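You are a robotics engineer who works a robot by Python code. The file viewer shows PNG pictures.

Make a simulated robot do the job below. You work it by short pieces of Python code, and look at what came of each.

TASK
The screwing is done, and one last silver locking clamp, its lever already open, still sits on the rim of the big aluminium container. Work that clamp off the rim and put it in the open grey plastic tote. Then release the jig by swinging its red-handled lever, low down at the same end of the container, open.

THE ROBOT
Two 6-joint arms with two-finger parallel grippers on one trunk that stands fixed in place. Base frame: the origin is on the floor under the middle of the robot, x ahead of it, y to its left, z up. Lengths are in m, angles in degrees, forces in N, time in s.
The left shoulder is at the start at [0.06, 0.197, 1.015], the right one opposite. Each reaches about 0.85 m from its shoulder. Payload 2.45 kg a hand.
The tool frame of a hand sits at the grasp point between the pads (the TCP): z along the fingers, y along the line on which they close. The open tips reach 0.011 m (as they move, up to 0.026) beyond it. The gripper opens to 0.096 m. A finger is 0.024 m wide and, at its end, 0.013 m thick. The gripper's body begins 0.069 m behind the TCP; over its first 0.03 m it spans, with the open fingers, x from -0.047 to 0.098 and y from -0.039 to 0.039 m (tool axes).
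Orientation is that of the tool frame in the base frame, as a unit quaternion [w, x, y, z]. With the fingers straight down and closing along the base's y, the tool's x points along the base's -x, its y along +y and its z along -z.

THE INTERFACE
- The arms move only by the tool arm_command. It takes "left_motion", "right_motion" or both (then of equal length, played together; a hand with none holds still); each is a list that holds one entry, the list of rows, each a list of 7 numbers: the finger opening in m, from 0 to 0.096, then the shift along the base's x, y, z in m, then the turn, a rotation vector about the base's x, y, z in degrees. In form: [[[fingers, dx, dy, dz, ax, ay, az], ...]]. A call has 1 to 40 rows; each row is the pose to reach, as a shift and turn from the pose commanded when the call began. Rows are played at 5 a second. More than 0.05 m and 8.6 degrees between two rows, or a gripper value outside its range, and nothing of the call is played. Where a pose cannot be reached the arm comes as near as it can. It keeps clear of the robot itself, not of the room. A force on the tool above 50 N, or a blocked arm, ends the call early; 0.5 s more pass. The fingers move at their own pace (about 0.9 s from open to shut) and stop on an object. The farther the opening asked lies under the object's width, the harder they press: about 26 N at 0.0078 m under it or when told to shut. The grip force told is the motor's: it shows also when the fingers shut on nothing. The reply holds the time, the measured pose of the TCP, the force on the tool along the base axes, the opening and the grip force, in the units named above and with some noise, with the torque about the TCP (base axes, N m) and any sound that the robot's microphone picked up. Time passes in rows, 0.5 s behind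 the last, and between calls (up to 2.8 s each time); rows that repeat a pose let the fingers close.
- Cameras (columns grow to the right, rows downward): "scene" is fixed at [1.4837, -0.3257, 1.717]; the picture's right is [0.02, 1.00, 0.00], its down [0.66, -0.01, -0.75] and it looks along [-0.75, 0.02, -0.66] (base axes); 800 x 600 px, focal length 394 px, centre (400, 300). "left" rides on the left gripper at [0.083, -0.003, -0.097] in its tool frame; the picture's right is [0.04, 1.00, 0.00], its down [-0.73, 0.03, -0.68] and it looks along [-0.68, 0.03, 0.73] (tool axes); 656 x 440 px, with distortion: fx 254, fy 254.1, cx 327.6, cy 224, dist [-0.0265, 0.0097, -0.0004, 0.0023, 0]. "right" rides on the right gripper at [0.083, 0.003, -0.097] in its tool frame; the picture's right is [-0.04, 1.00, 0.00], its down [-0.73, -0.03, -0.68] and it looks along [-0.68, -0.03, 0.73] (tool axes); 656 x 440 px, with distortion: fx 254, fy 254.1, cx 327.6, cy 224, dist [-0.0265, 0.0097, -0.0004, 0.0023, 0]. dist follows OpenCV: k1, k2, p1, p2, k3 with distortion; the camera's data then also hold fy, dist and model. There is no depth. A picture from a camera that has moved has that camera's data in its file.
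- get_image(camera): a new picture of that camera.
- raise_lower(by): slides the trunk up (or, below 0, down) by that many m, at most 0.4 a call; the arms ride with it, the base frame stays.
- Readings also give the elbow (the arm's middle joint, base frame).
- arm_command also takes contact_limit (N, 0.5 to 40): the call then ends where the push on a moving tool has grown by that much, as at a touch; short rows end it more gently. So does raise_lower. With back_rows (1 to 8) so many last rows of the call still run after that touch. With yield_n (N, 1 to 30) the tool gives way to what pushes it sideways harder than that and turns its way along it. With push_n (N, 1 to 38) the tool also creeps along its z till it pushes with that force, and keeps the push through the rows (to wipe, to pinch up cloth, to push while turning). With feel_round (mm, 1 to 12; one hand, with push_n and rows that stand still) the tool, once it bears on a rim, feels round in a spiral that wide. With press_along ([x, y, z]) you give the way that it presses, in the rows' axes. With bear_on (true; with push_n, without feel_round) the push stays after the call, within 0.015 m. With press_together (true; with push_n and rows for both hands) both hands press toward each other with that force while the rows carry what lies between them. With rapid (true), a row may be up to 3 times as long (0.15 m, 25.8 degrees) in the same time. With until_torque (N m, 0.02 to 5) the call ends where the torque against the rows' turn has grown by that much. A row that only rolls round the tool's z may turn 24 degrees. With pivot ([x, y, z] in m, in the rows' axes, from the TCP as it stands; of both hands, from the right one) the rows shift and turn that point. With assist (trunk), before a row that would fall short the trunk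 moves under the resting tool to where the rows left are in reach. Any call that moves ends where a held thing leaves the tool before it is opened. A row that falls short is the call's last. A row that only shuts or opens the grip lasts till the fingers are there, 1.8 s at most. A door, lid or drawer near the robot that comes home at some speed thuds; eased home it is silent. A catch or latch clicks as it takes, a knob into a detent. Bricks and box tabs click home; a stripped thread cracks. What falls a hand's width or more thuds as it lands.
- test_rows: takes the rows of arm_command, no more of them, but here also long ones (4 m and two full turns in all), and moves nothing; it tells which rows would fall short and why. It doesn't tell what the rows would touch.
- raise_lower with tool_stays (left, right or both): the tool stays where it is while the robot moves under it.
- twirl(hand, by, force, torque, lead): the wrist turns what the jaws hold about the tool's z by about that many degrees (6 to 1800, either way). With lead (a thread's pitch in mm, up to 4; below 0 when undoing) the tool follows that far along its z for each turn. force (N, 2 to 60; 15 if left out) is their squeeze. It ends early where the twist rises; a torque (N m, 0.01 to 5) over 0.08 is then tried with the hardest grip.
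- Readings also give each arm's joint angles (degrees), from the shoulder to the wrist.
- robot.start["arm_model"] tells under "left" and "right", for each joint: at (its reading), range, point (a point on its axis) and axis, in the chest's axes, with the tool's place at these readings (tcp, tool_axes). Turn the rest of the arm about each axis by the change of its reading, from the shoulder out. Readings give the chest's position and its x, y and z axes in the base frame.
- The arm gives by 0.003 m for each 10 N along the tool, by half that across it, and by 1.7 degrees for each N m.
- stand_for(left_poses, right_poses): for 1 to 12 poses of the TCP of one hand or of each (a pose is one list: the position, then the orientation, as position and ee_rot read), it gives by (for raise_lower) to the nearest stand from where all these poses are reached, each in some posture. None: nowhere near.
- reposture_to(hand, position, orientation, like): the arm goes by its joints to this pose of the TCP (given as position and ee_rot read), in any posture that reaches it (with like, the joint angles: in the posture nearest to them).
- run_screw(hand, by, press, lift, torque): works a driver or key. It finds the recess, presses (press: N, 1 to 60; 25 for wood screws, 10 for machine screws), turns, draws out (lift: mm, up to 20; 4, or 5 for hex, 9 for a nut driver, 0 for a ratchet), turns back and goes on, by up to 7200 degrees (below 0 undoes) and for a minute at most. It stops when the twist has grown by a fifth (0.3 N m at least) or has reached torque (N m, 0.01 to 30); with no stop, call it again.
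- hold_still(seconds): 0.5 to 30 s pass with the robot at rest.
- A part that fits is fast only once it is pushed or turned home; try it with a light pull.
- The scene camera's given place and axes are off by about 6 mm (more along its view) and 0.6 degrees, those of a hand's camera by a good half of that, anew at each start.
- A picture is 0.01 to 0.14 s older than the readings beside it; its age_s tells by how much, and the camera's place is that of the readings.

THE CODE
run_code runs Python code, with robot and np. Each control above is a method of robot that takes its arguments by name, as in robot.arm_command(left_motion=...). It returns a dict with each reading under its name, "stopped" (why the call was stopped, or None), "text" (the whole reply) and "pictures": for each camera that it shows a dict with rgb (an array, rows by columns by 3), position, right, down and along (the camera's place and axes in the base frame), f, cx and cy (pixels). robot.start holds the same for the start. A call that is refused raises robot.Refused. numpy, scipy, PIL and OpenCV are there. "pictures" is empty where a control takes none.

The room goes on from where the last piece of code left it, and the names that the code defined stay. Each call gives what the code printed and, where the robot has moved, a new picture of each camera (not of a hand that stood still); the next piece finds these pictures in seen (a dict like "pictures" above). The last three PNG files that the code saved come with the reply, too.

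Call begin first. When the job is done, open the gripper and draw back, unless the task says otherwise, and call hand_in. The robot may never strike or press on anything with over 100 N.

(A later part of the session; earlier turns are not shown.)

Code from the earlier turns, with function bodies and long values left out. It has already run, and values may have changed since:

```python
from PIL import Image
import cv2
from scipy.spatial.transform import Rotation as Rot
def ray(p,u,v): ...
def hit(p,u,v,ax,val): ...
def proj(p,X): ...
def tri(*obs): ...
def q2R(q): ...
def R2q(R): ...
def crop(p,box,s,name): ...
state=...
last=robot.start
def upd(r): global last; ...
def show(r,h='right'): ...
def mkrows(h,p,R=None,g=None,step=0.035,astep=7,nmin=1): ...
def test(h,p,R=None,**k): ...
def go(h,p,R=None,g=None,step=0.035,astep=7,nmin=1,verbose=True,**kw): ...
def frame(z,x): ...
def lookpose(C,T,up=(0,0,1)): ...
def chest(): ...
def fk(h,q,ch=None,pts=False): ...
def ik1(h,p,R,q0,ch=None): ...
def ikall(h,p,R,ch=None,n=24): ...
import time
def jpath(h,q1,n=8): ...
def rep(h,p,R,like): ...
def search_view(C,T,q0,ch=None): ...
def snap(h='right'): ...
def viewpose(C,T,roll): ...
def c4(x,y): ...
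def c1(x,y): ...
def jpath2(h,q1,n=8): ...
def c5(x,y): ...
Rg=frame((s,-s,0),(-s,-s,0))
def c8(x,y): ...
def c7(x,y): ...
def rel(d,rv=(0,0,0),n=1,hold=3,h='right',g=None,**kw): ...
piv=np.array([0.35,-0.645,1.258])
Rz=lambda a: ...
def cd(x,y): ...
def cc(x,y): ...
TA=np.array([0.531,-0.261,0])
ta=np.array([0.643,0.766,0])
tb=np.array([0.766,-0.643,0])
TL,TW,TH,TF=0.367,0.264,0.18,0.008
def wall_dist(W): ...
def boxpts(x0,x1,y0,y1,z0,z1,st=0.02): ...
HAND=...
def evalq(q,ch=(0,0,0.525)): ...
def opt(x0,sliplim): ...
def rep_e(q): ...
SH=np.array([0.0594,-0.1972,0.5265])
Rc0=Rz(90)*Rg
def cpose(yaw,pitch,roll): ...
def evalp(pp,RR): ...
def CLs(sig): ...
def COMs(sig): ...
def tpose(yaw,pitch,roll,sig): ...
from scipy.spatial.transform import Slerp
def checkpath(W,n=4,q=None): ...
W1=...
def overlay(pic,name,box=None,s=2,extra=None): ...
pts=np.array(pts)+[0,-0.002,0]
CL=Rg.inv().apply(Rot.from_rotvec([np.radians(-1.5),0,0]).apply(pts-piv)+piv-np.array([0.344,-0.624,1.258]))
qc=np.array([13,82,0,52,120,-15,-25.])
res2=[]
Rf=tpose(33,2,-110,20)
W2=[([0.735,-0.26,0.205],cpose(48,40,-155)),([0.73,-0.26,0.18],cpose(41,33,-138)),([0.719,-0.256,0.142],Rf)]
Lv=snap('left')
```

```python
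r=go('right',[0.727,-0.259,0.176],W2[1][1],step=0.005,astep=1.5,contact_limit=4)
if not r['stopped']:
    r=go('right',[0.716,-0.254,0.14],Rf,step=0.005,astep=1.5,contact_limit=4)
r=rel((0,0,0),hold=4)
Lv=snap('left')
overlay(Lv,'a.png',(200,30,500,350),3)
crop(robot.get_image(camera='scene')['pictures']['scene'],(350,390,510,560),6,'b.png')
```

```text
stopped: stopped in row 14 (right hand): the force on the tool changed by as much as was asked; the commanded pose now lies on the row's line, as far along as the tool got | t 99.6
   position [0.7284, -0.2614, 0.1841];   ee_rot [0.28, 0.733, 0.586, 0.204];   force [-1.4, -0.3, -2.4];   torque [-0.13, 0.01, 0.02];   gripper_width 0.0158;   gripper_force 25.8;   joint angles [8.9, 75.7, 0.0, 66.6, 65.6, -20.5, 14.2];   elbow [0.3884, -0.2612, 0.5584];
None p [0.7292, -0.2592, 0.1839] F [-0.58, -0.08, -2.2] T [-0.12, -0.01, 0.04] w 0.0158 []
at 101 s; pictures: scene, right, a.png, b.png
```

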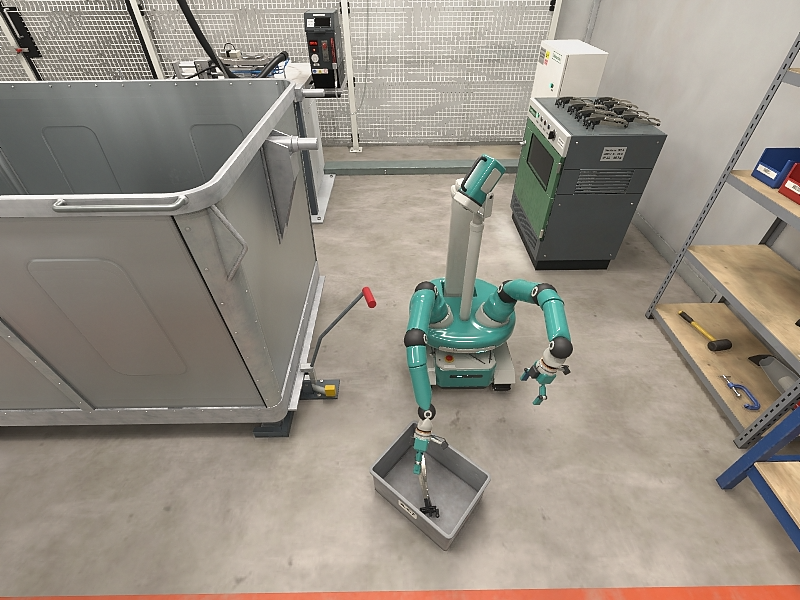

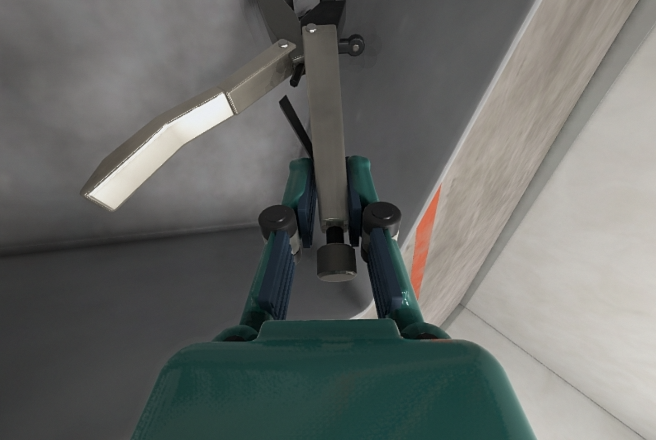

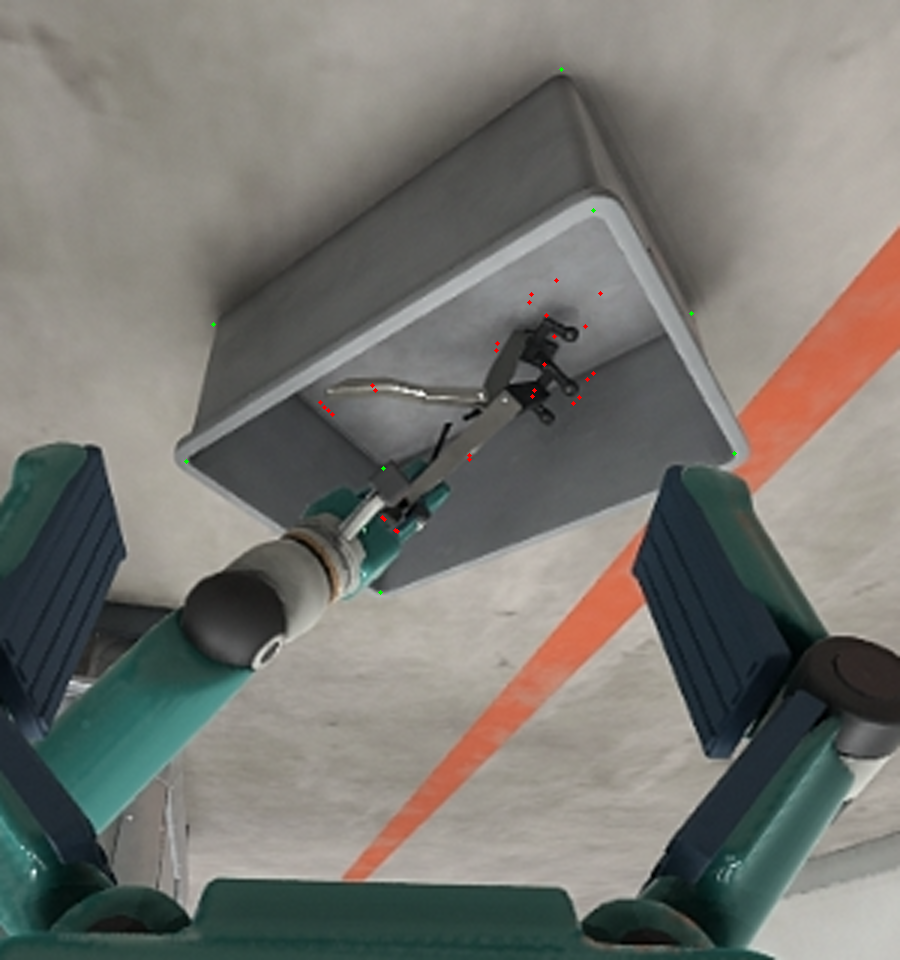

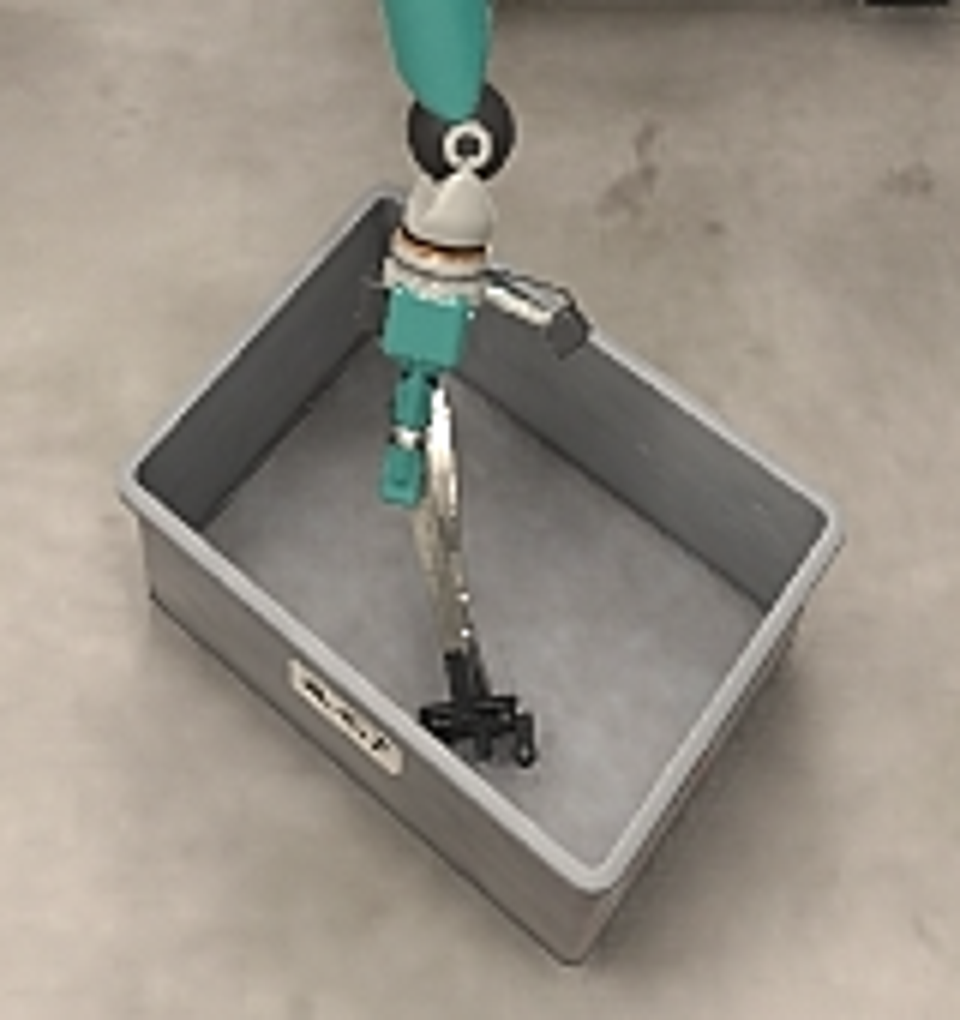

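```python
def floor_sig(pp,RR):
    best=None
    for sg in np.arange(40,-50,-1.0):
        W=pp+CLs(sg)@RR.T
        if W[18:,2].min()<=0.005: return sg,W
    return sg,W
def checkpath2(Ws,n=4):
    q=np.array(last['right_joint angles']);p0,R0_=state['right']['p'],state['right']['R']
    for (p1_,R1_) in Ws:
        sl=Slerp([0,1],Rot.concatenate([R0_,R1_]))
        for i in range(0,n+1):
            pp=p0+(np.array(p1_)-p0)*i/n;RR=sl(i/n);q,e=ik1('right',pp,RR,q);M=RR.as_matrix()
            sg,W=floor_sig(pp,M);a=(W-TA)@ta;b=(W-TA)@tb
            print(pp.round(3),q.round(0),round(e,4),'sig',sg,'a',a.min().round(3),a.max().round(3),'b',b.min().round(3),b.max().round(3),'lever z',W[[3,4,12,13],2].min().round(3),'hw',wall_dist(pp+HAND@M.T)[0].min().round(3))
        p0,R0_=np.array(p1_),R1_
Rf=tpose(36,2,-110,20)
W3=[([0.712,-0.258,0.135],Rf),([0.717,-0.256,0.07],Rf)]
checkpath2(W3)
CL0=CL.copy()
sg,W=floor_sig(state['right']['p'],state['right']['R'].as_matrix())
CL=CLs(sg);overlay(Lv,'a.png',(200,30,500,350),3);overlay(seen['right'],'b.png',None,1.5);CL=CL0
```

```text
[ 0.729 -0.259  0.184] [  9.  76.   0.  66.  67. -20.  13.] 0.0 sig -15.0 a 0.078 0.302 b 0.065 0.25 lever z 0.104 hw 0.056
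[ 0.725 -0.259  0.172] [ 10.  78.   0.  63.  78. -18.  11.] 0.0 sig -8.0 a 0.091 0.319 b 0.052 0.238 lever z 0.094 hw 0.054
[ 0.721 -0.259  0.159] [ 10.  79.   0.  61.  92. -16.   7.] 0.0 sig -5.0 a 0.088 0.326 b 0.04 0.234 lever z 0.088 hw 0.054
[ 0.716 -0.258  0.147] [ 12.  80.   0.  58. 107. -15.   1.] 0.0 sig -4.0 a 0.086 0.328 b 0.031 0.234 lever z 0.085 hw 0.055
[ 0.712 -0.258  0.135] [ 13.  81.   0.  56. 124. -14.  -8.] 0.0 sig -2.0 a 0.082 0.327 b 0.026 0.235 lever z 0.083 hw 0.046
[ 0.712 -0.258  0.135] [ 13.  81.   0.  56. 124. -14.  -8.] 0.0 sig -2.0 a 0.082 0.327 b 0.026 0.235 lever z 0.083 hw 0.046
[ 0.713 -0.258  0.119] [ 13.  84.   0.  52. 127. -14. -11.] 0.0 sig 4.0 a 0.082 0.334 b 0.026 0.233 lever z 0.065 hw 0.041
[ 0.714 -0.257  0.103] [ 14.  88.   0.  48. 131. -14. -15.] 0.0 sig 9.0 a 0.083 0.338 b 0.027 0.231 lever z 0.047 hw 0.034
[ 0.716 -0.256  0.086] [ 14.  91.   0.  43. 135. -15. -20.] 0.0 sig 15.0 a 0.084 0.341 b 0.028 0.228 lever z 0.029 hw 0.033
[ 0.717 -0.256  0.07 ] [ 15.  96.   0.  36. 141. -17. -27.] 0.0 sig 20.0 a 0.085 0.341 b 0.029 0.225 lever z 0.011 hw 0.028
at 101 s; pictures: a.png, b.png
```

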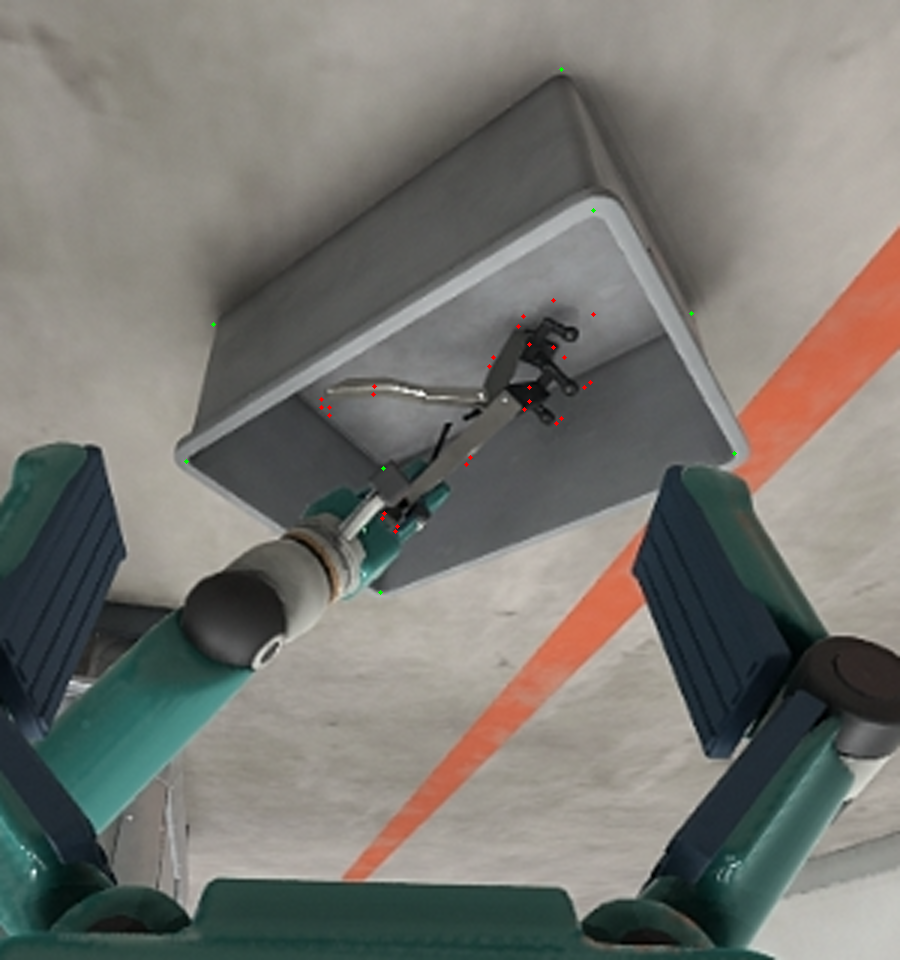

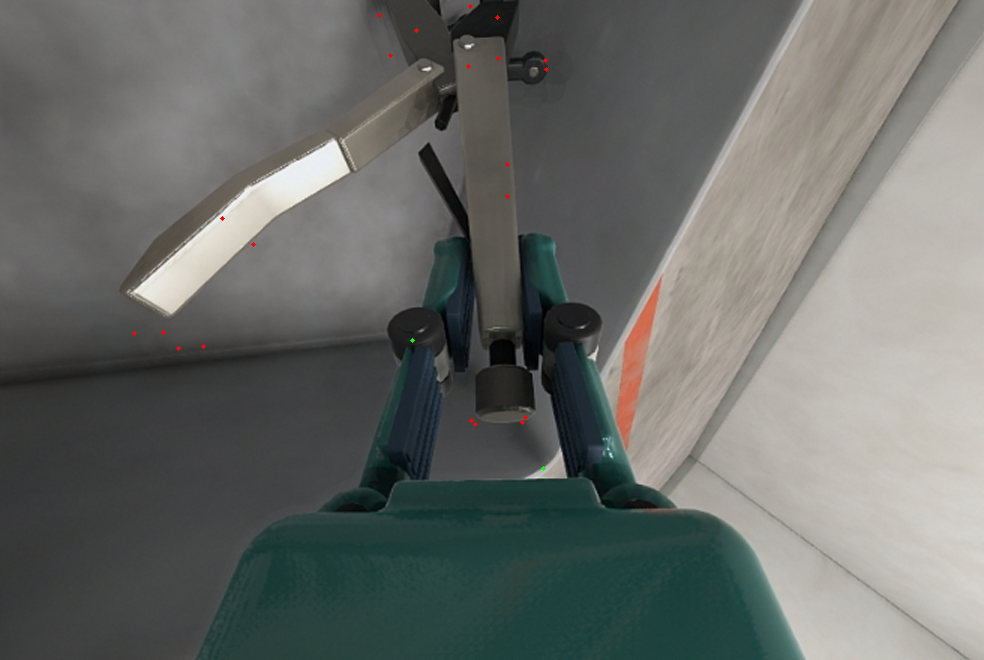

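```python
r=go('right',W3[0][0],Rf,step=0.004,astep=1.5,contact_limit=6)
if not r['stopped']:
    r=go('right',[0.714,-0.257,0.103],Rf,step=0.004,contact_limit=5)
r=rel((0,0,0),hold=4)
Lv=snap('left')
crop(Lv,(200,30,500,350),3,'a.png')
crop(robot.get_image(camera='scene')['pictures']['scene'],(350,390,510,560),6,'b.png')
```

```text
stopped: stopped in row 9 (right hand): the force on the tool changed by as much as was asked; the commanded pose now lies on the row's line, as far along as the tool got | t 102.9
   position [0.7258, -0.2597, 0.174];   ee_rot [0.24, 0.787, 0.523, 0.223];   force [0.3, -0.4, -3.6];   torque [-0.14, 0.04, 0.0];   gripper_width 0.0158;   gripper_force 25.8;   joint angles [9.7, 76.6, 0.0, 65.0, 73.1, -18.1, 16.9];   elbow [0.388, -0.2644, 0.5492];
None p [0.7257, -0.2598, 0.1743] F [0.62, 0.2, -3.38] T [-0.08, 0.06, 0.0] w 0.0158 []
at 104 s; pictures: scene, right, a.png, b.png
```

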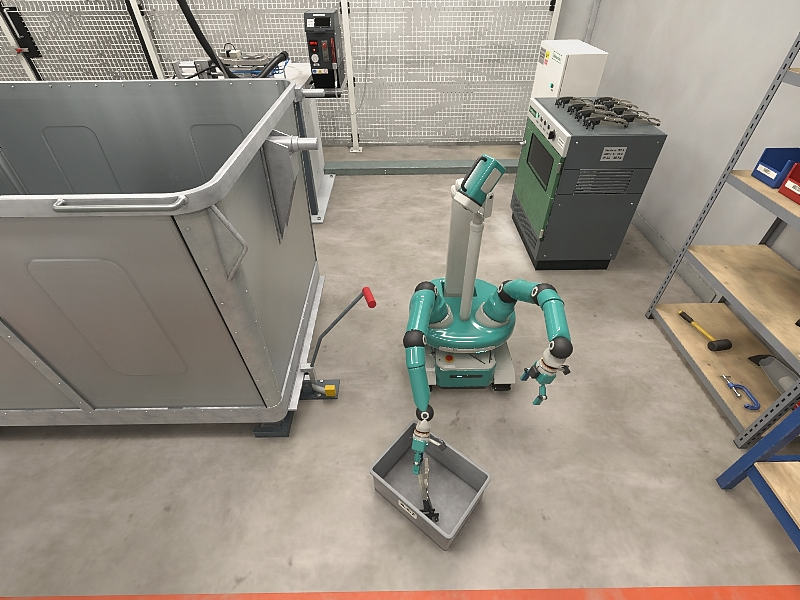

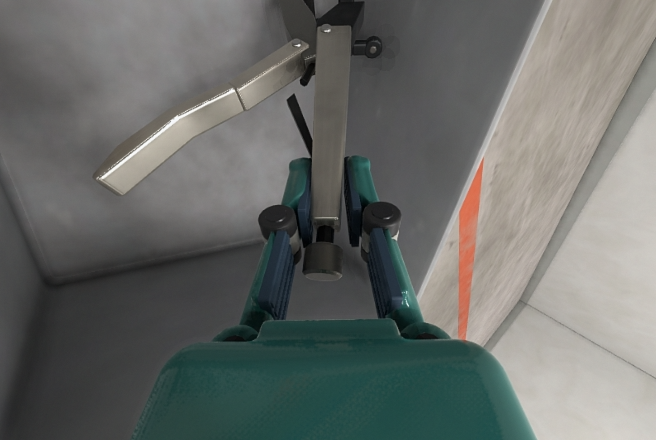

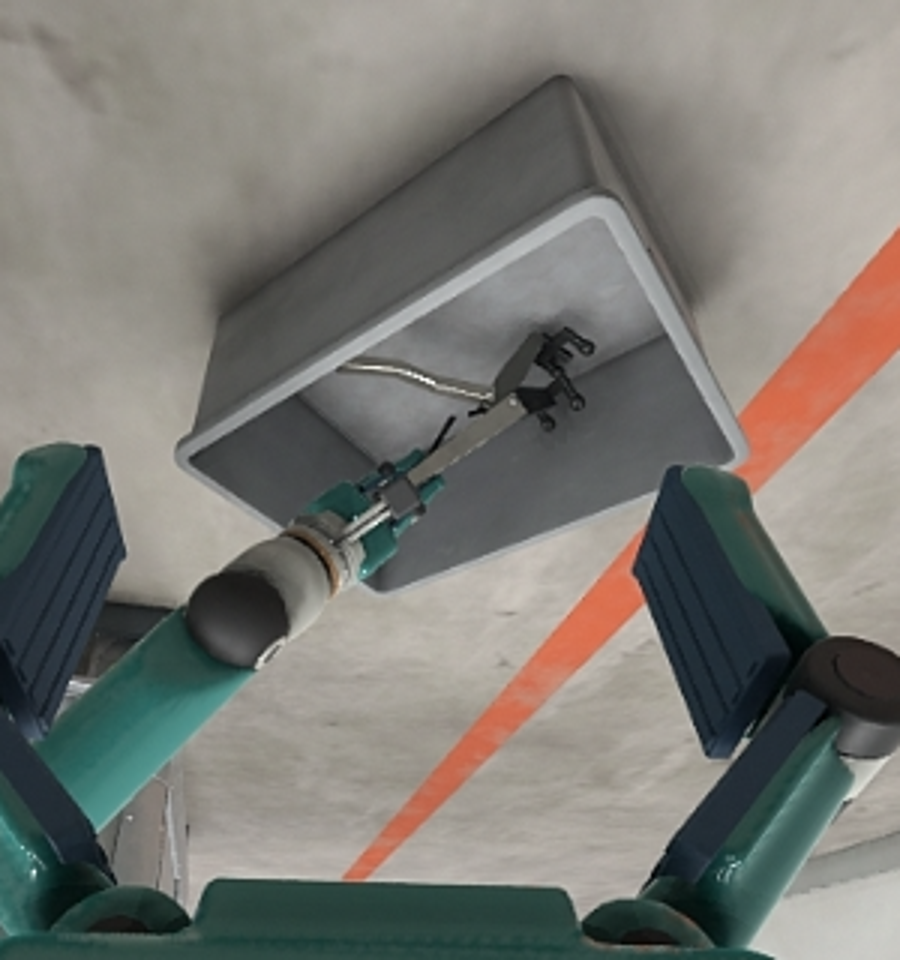

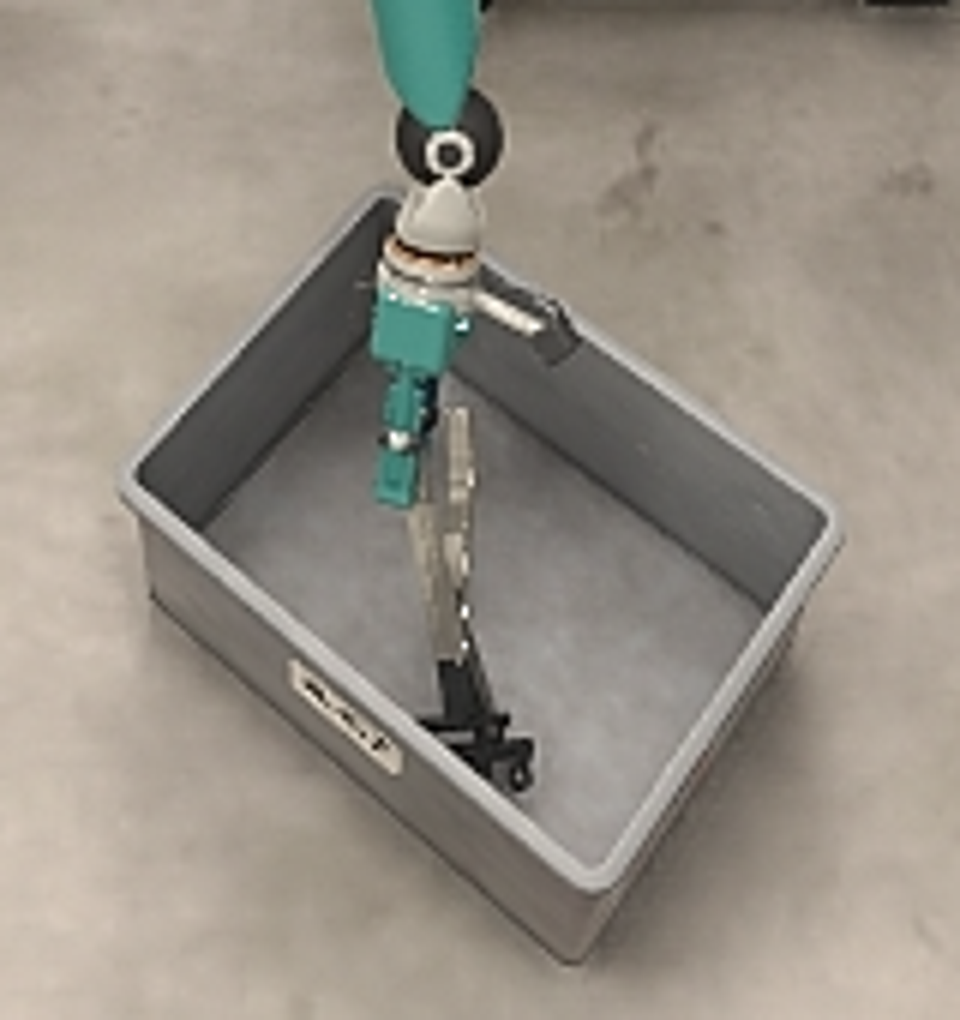

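```python
def steps(p1_,R1_,n,lim=8,flim=6,h='right'):
    p0,R0_=state[h]['p'].copy(),state[h]['R']
    sl=Slerp([0,1],Rot.concatenate([R0_,R1_]))
    for i in range(1,n+1):
        pp=p0+(np.array(p1_)-p0)*i/n;RR=sl(i/n)
        r=rel(pp-state[h]['p'],(RR*state[h]['R'].inv()).as_rotvec(degrees=True),n=3,hold=2,contact_limit=lim,h=h)
        F=np.array(r.get(h+'_mean force',r[h+'_force']))
        if r['stopped'] or np.linalg.norm(F[:2])>flim or F[2]>flim: return r
    return r
Rf=tpose(38,2,-110,20)
checkpath2([([0.702,-0.256,0.14],Rf)])
r=steps([0.702,-0.256,0.14],Rf,7)
Lv=snap('left')
crop(Lv,(200,30,500,350),3,'a.png')
crop(robot.get_image(camera='scene')['pictures']['scene'],(350,390,510,560),6,'b.png')
```

```text
[ 0.726 -0.26   0.174] [ 10.  77.   0.  64.  74. -18.  15.] 0.0 sig -11.0 a 0.092 0.315 b 0.053 0.244 lever z 0.096 hw 0.054
[ 0.72  -0.259  0.166] [ 10.  77.   0.  63.  83. -16.  13.] 0.0 sig -8.0 a 0.088 0.321 b 0.042 0.236 lever z 0.092 hw 0.053
[ 0.714 -0.258  0.157] [ 11.  78.   0.  63.  93. -14.  10.] 0.0 sig -6.0 a 0.085 0.324 b 0.032 0.23 lever z 0.09 hw 0.051
[ 0.708 -0.257  0.149] [ 12.  78.   0.  62. 105. -13.   4.] 0.0 sig -5.0 a 0.081 0.324 b 0.023 0.226 lever z 0.089 hw 0.05
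[ 0.702 -0.256  0.14 ] [ 13.  79.   0.  61. 118. -12.  -3.] 0.0 sig -4.0 a 0.077 0.322 b 0.016 0.222 lever z 0.088 hw 0.044
None p [0.7231, -0.2604, 0.1722] F [-1.89, -0.88, 2.42] T [-0.21, -0.32, -0.15] w 0.0158 []
stopped in row 4 (right hand): the force on the tool changed by as much as was asked; the commanded pose now lies on the row's line, as far along as the tool got p [0.7257, -0.2591, 0.1699] F [0.7, 0.7, -2.5] T [0.01, -0.2, 0.02] w 0.0158 []
at 107 s; pictures: scene, right, a.png, b.png
```

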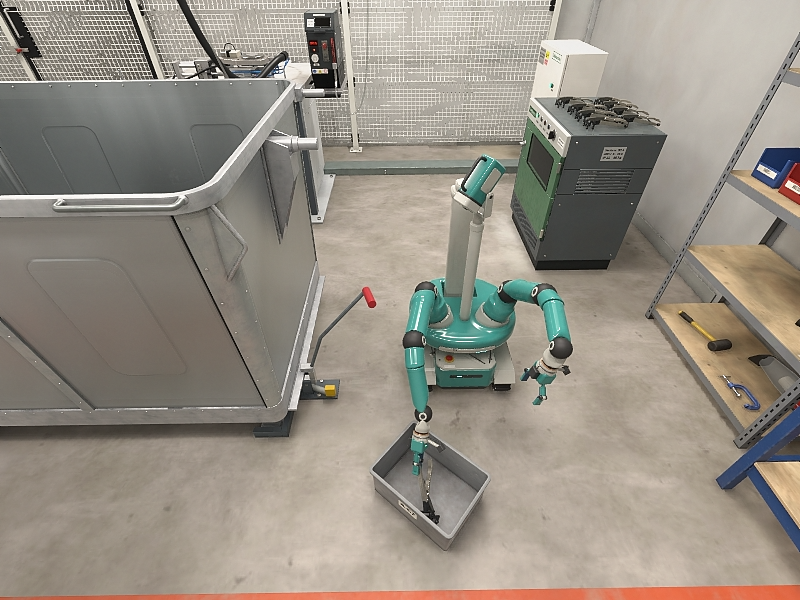

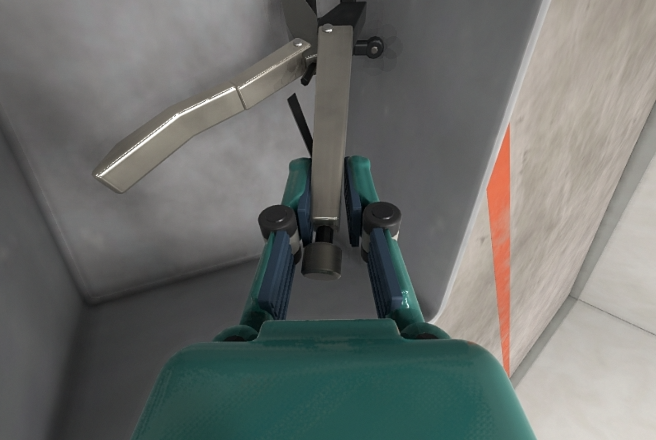

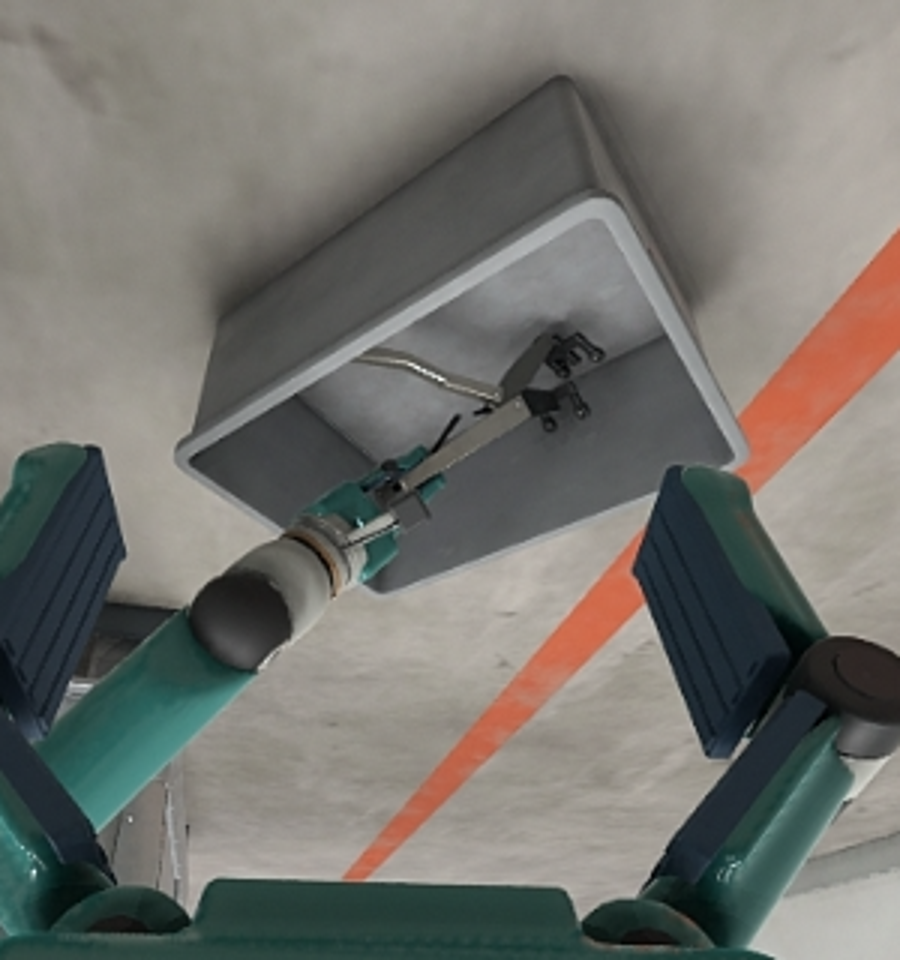

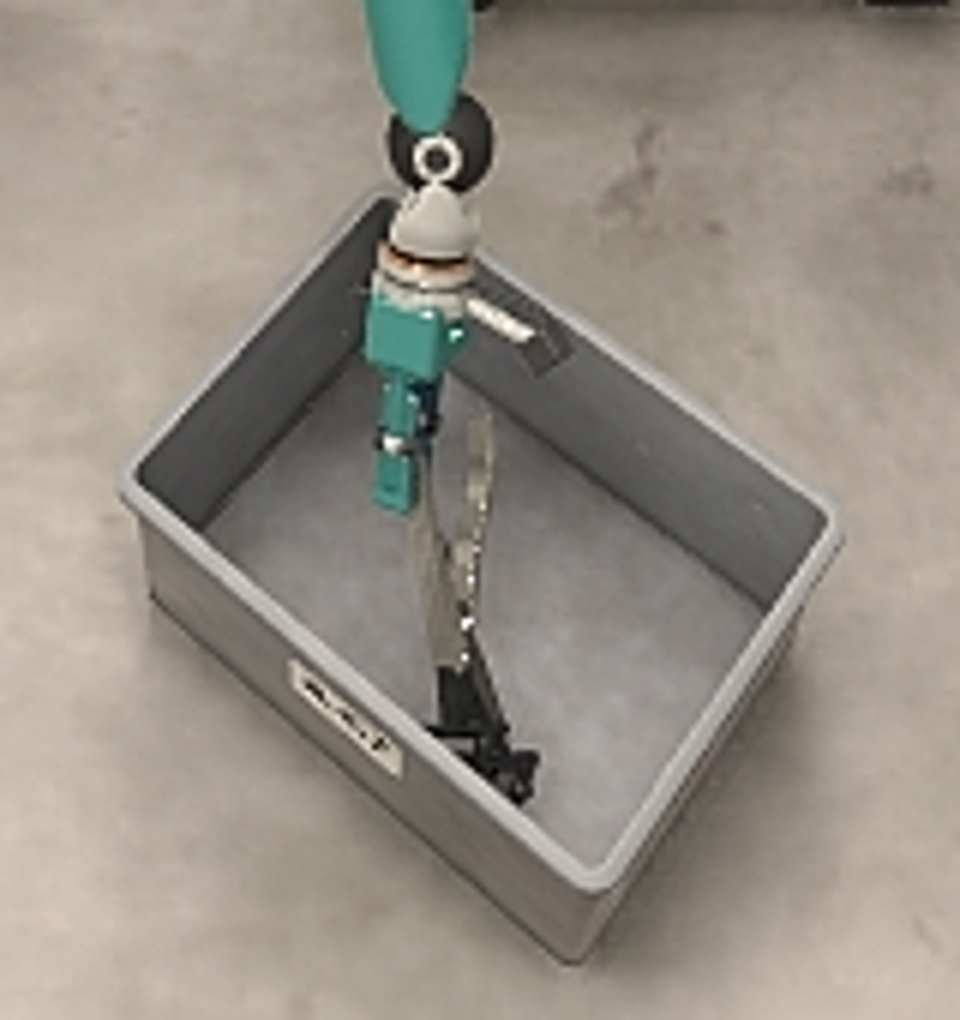

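```python
Rn=state['right']['R']
checkpath2([([0.70,-0.266,0.162],Rn),([0.69,-0.27,0.135],Rf),([0.70,-0.265,0.10],Rf),([0.714,-0.258,0.075],Rf)],n=2)
r=steps([0.70,-0.266,0.162],Rn,3)
if not r['stopped']: r=steps([0.69,-0.27,0.135],Rf,6)
Lv=snap('left')
crop(Lv,(200,30,500,350),3,'a.png')
crop(robot.get_image(camera='scene')['pictures']['scene'],(350,390,510,560),6,'b.png')
```

```text
[ 0.726 -0.259  0.17 ] [ 10.  78.   0.  63.  78. -16.  18.] 0.0 sig -13.0 a 0.094 0.318 b 0.047 0.249 lever z 0.095 hw 0.056
[ 0.713 -0.263  0.166] [ 11.  76.   0.  68.  67. -16.  29.] 0.0 sig -10.0 a 0.082 0.312 b 0.04 0.238 lever z 0.091 hw 0.045
[ 0.7   -0.266  0.162] [ 12.  75.   0.  72.  57. -17.  39.] 0.0 sig -8.0 a 0.07 0.305 b 0.033 0.228 lever z 0.086 hw 0.033
[ 0.7   -0.266  0.162] [ 12.  75.   0.  72.  57. -17.  39.] 0.0 sig -8.0 a 0.07 0.305 b 0.033 0.228 lever z 0.086 hw 0.033
[ 0.695 -0.268  0.149] [ 13.  76.   0.  68.  76. -13.  29.] 0.0 sig -5.0 a 0.065 0.307 b 0.022 0.224 lever z 0.083 hw 0.031
[ 0.69  -0.27   0.135] [ 15.  78.   0.  65. 109. -10.   5.] 0.0 sig -2.0 a 0.059 0.306 b 0.016 0.221 lever z 0.083 hw 0.025
[ 0.69  -0.27   0.135] [ 15.  78.   0.  65. 109. -10.   5.] 0.0 sig -2.0 a 0.059 0.306 b 0.016 0.221 lever z 0.083 hw 0.025
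[ 0.695 -0.268  0.118] [ 15.  81.   0.  60. 115. -10.  -2.] 0.0 sig 4.0 a 0.063 0.316 b 0.018 0.221 lever z 0.064 hw 0.024
[ 0.7   -0.265  0.1  ] [ 15.  85.   0.  54. 123. -11. -10.] 0.0 sig 10.0 a 0.067 0.324 b 0.021 0.219 lever z 0.044 hw 0.023
[ 0.7   -0.265  0.1  ] [ 15.  85.   0.  54. 123. -11. -10.] 0.0 sig 10.0 a 0.067 0.324 b 0.021 0.219 lever z 0.044 hw 0.023
[ 0.707 -0.262  0.088] [ 15.  89.   0.  48. 133. -12. -20.] 0.0 sig 14.0 a 0.074 0.332 b 0.024 0.22 lever z 0.031 hw 0.024
[ 0.714 -0.258  0.075] [ 15.  93.   0.  40. 142. -15. -29.] 0.0 sig 19.0 a 0.082 0.339 b 0.027 0.22 lever z 0.017 hw 0.028
None p [0.7188, -0.2635, 0.1662] F [1.06, 0.18, -0.78] T [-0.08, -0.39, -0.07] w 0.0158 []
None p [0.7099, -0.262, 0.167] F [1.76, -0.42, 0.85] T [0.0, -0.69, -0.08] w 0.0158 []
None p [0.7006, -0.2667, 0.1627] F [2.31, -0.43, 2.64] T [0.01, -0.99, -0.16] w 0.0164 []
stopped in row 4 (right hand): the force on the tool changed by as much as was asked; the commanded pose now lies on the row's line, as far along as the tool got p [0.7018, -0.2687, 0.1609] F [0.9, -0.4, 0.8] T [-0.15, -0.38, -0.11] w 0.0161 []
at 112 s; pictures: scene, right, a.png, b.png
```

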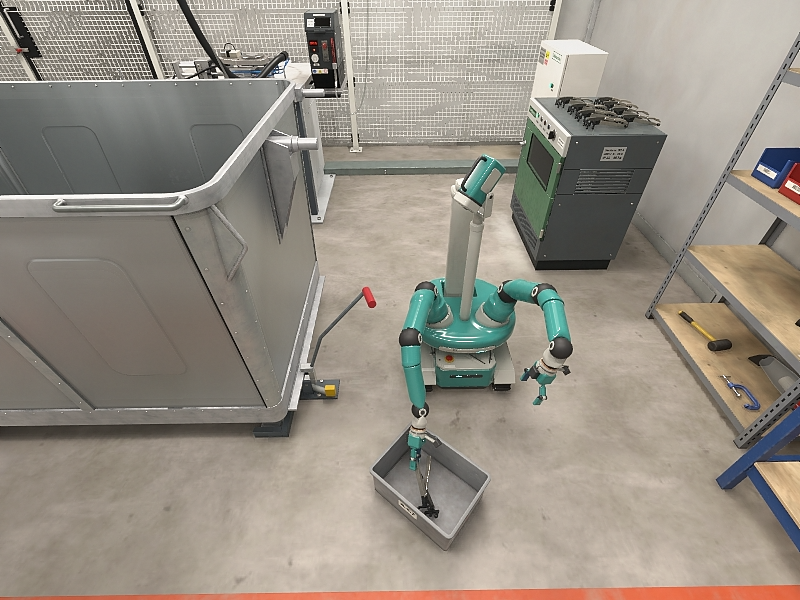

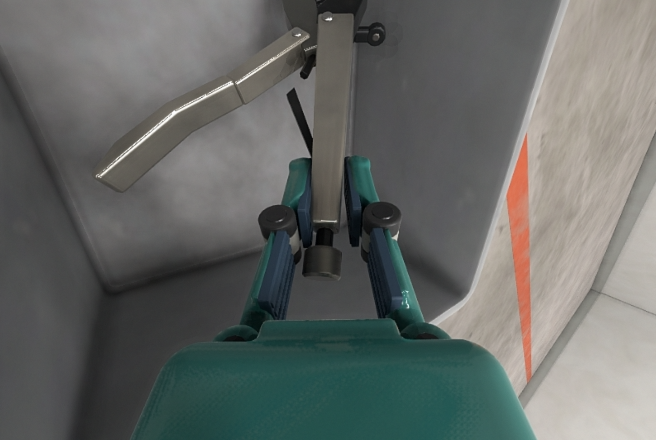

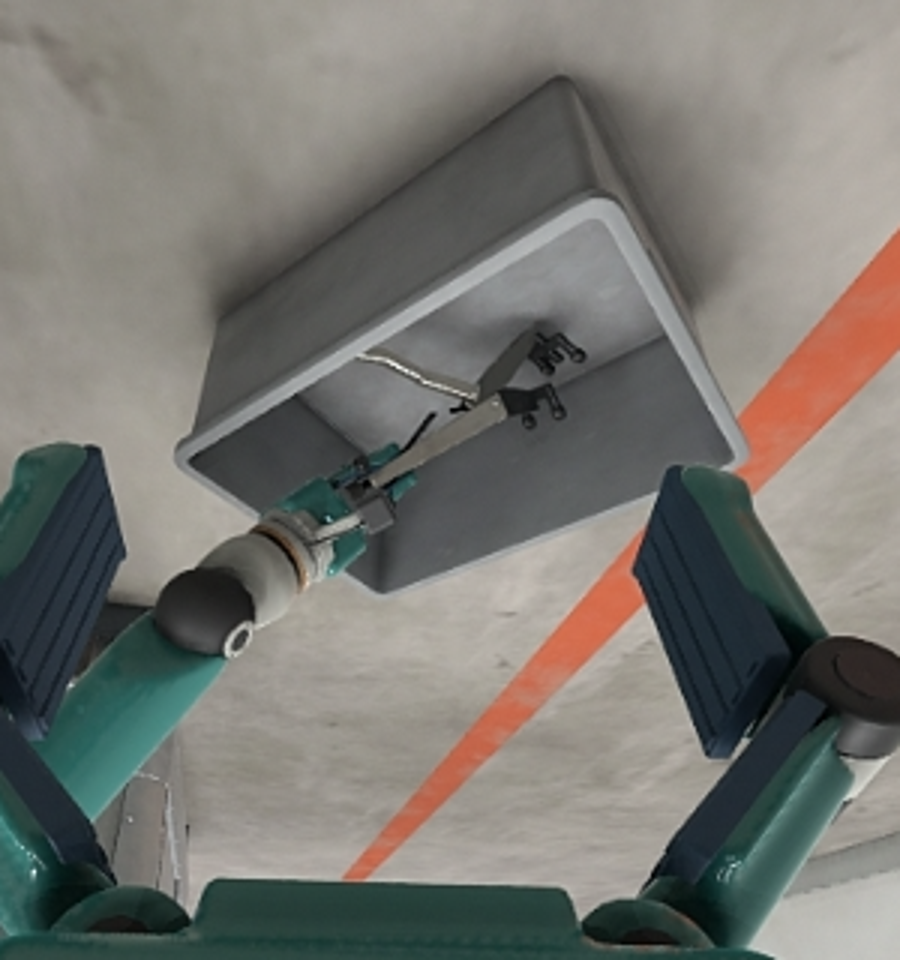

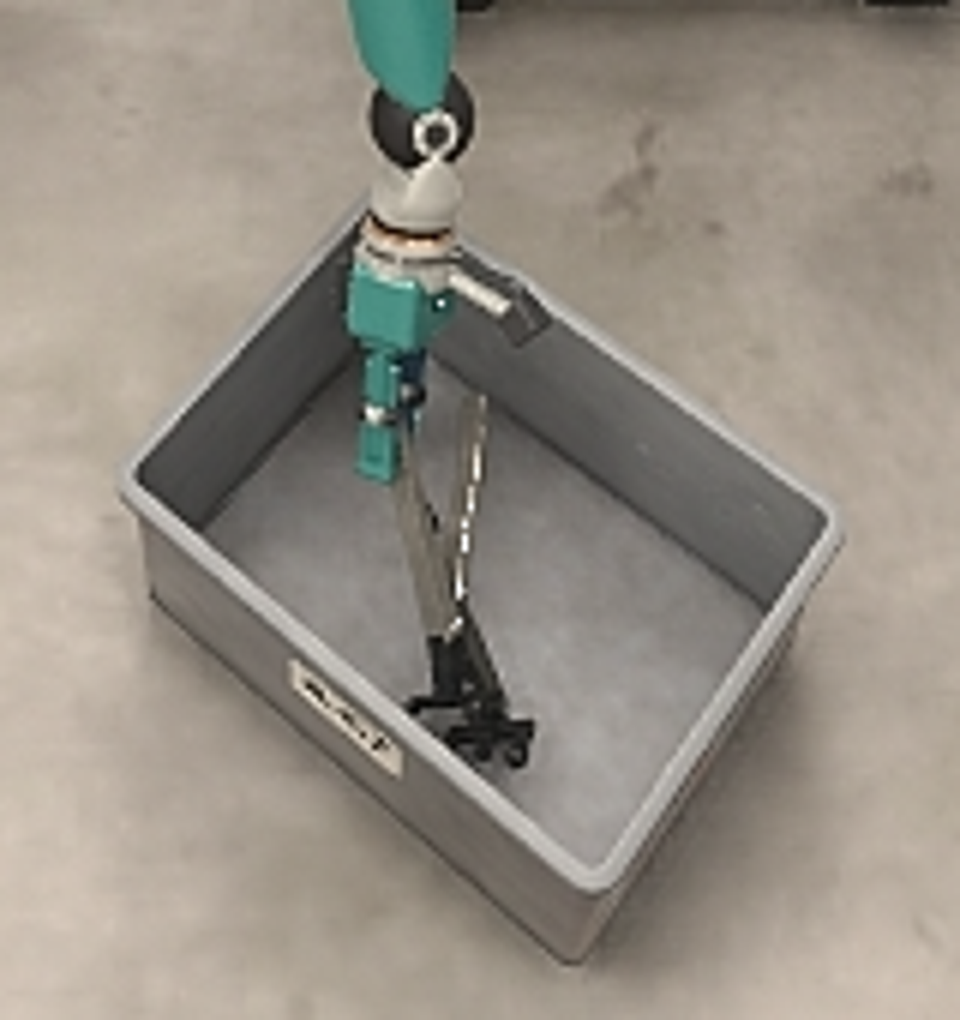

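```python
Rf=tpose(36,2,-106,20)
checkpath2([([0.70,-0.275,0.14],Rf),([0.705,-0.27,0.10],Rf),([0.714,-0.264,0.08],Rf)],n=2)
r=steps([0.70,-0.275,0.14],Rf,6,lim=14,flim=8)
Lv=snap('left')
crop(Lv,(200,30,500,350),3,'a.png')
crop(robot.get_image(camera='scene')['pictures']['scene'],(350,390,510,560),6,'b.png')
```

```text
[ 0.702 -0.269  0.161] [ 12.  75.   0.  71.  56. -17.  43.] 0.0 sig -10.0 a 0.07 0.303 b 0.034 0.236 lever z 0.086 hw 0.033
[ 0.701 -0.272  0.15 ] [ 14.  77.   0.  65.  95. -12.  12.] 0.0 sig -6.0 a 0.066 0.307 b 0.028 0.232 lever z 0.09 hw 0.035
[ 0.7   -0.275  0.14 ] [ 15.  79.   0.  58. 144. -14. -27.] 0.0 sig -4.0 a 0.062 0.305 b 0.025 0.231 lever z 0.096 hw 0.028
[ 0.7   -0.275  0.14 ] [ 15.  79.   0.  58. 144. -14. -27.] 0.0 sig -4.0 a 0.062 0.305 b 0.025 0.231 lever z 0.096 hw 0.028
[ 0.702 -0.272  0.12 ] [ 16.  83.   0.  53. 146. -15. -30.] 0.0 sig 3.0 a 0.064 0.315 b 0.026 0.229 lever z 0.074 hw 0.025
[ 0.705 -0.27   0.1  ] [ 16.  87.   0.  48. 149. -16. -33.] 0.0 sig 10.0 a 0.067 0.323 b 0.026 0.227 lever z 0.052 hw 0.021
[ 0.705 -0.27   0.1  ] [ 16.  87.   0.  48. 149. -16. -33.] 0.0 sig 10.0 a 0.067 0.323 b 0.026 0.227 lever z 0.052 hw 0.021
[ 0.71  -0.267  0.09 ] [ 16.  90.   0.  42. 152. -18. -36.] 0.0 sig 13.0 a 0.072 0.328 b 0.028 0.228 lever z 0.041 hw 0.021
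[ 0.714 -0.264  0.08 ] [ 16.  94.   0.  36. 156. -20. -40.] 0.0 sig 16.0 a 0.077 0.334 b 0.029 0.228 lever z 0.03 hw 0.024
None p [0.7021, -0.2715, 0.16] F [-1.28, -2.29, 3.93] T [-0.14, -0.56, -0.21] w 0.0161 []
None p [0.705, -0.273, 0.1536] F [0.72, -1.83, 2.95] T [-0.05, -0.72, -0.29] w 0.0161 []
None p [0.6983, -0.2693, 0.1483] F [0.39, -1.27, 0.1] T [-0.01, -0.44, -0.16] w 0.0161 []
None p [0.6987, -0.2724, 0.1462] F [-0.95, -1.47, -0.2] T [-0.01, -0.1, -0.03] w 0.0161 []
None p [0.7002, -0.2747, 0.143] F [-0.28, -0.11, -1.37] T [-0.02, -0.01, 0.0] w 0.0161 []
None p [0.7006, -0.2743, 0.1421] F [-0.34, -0.97, -1.15] T [-0.02, -0.13, -0.1] w 0.0161 []
at 119 s; pictures: scene, right, a.png, b.png
```

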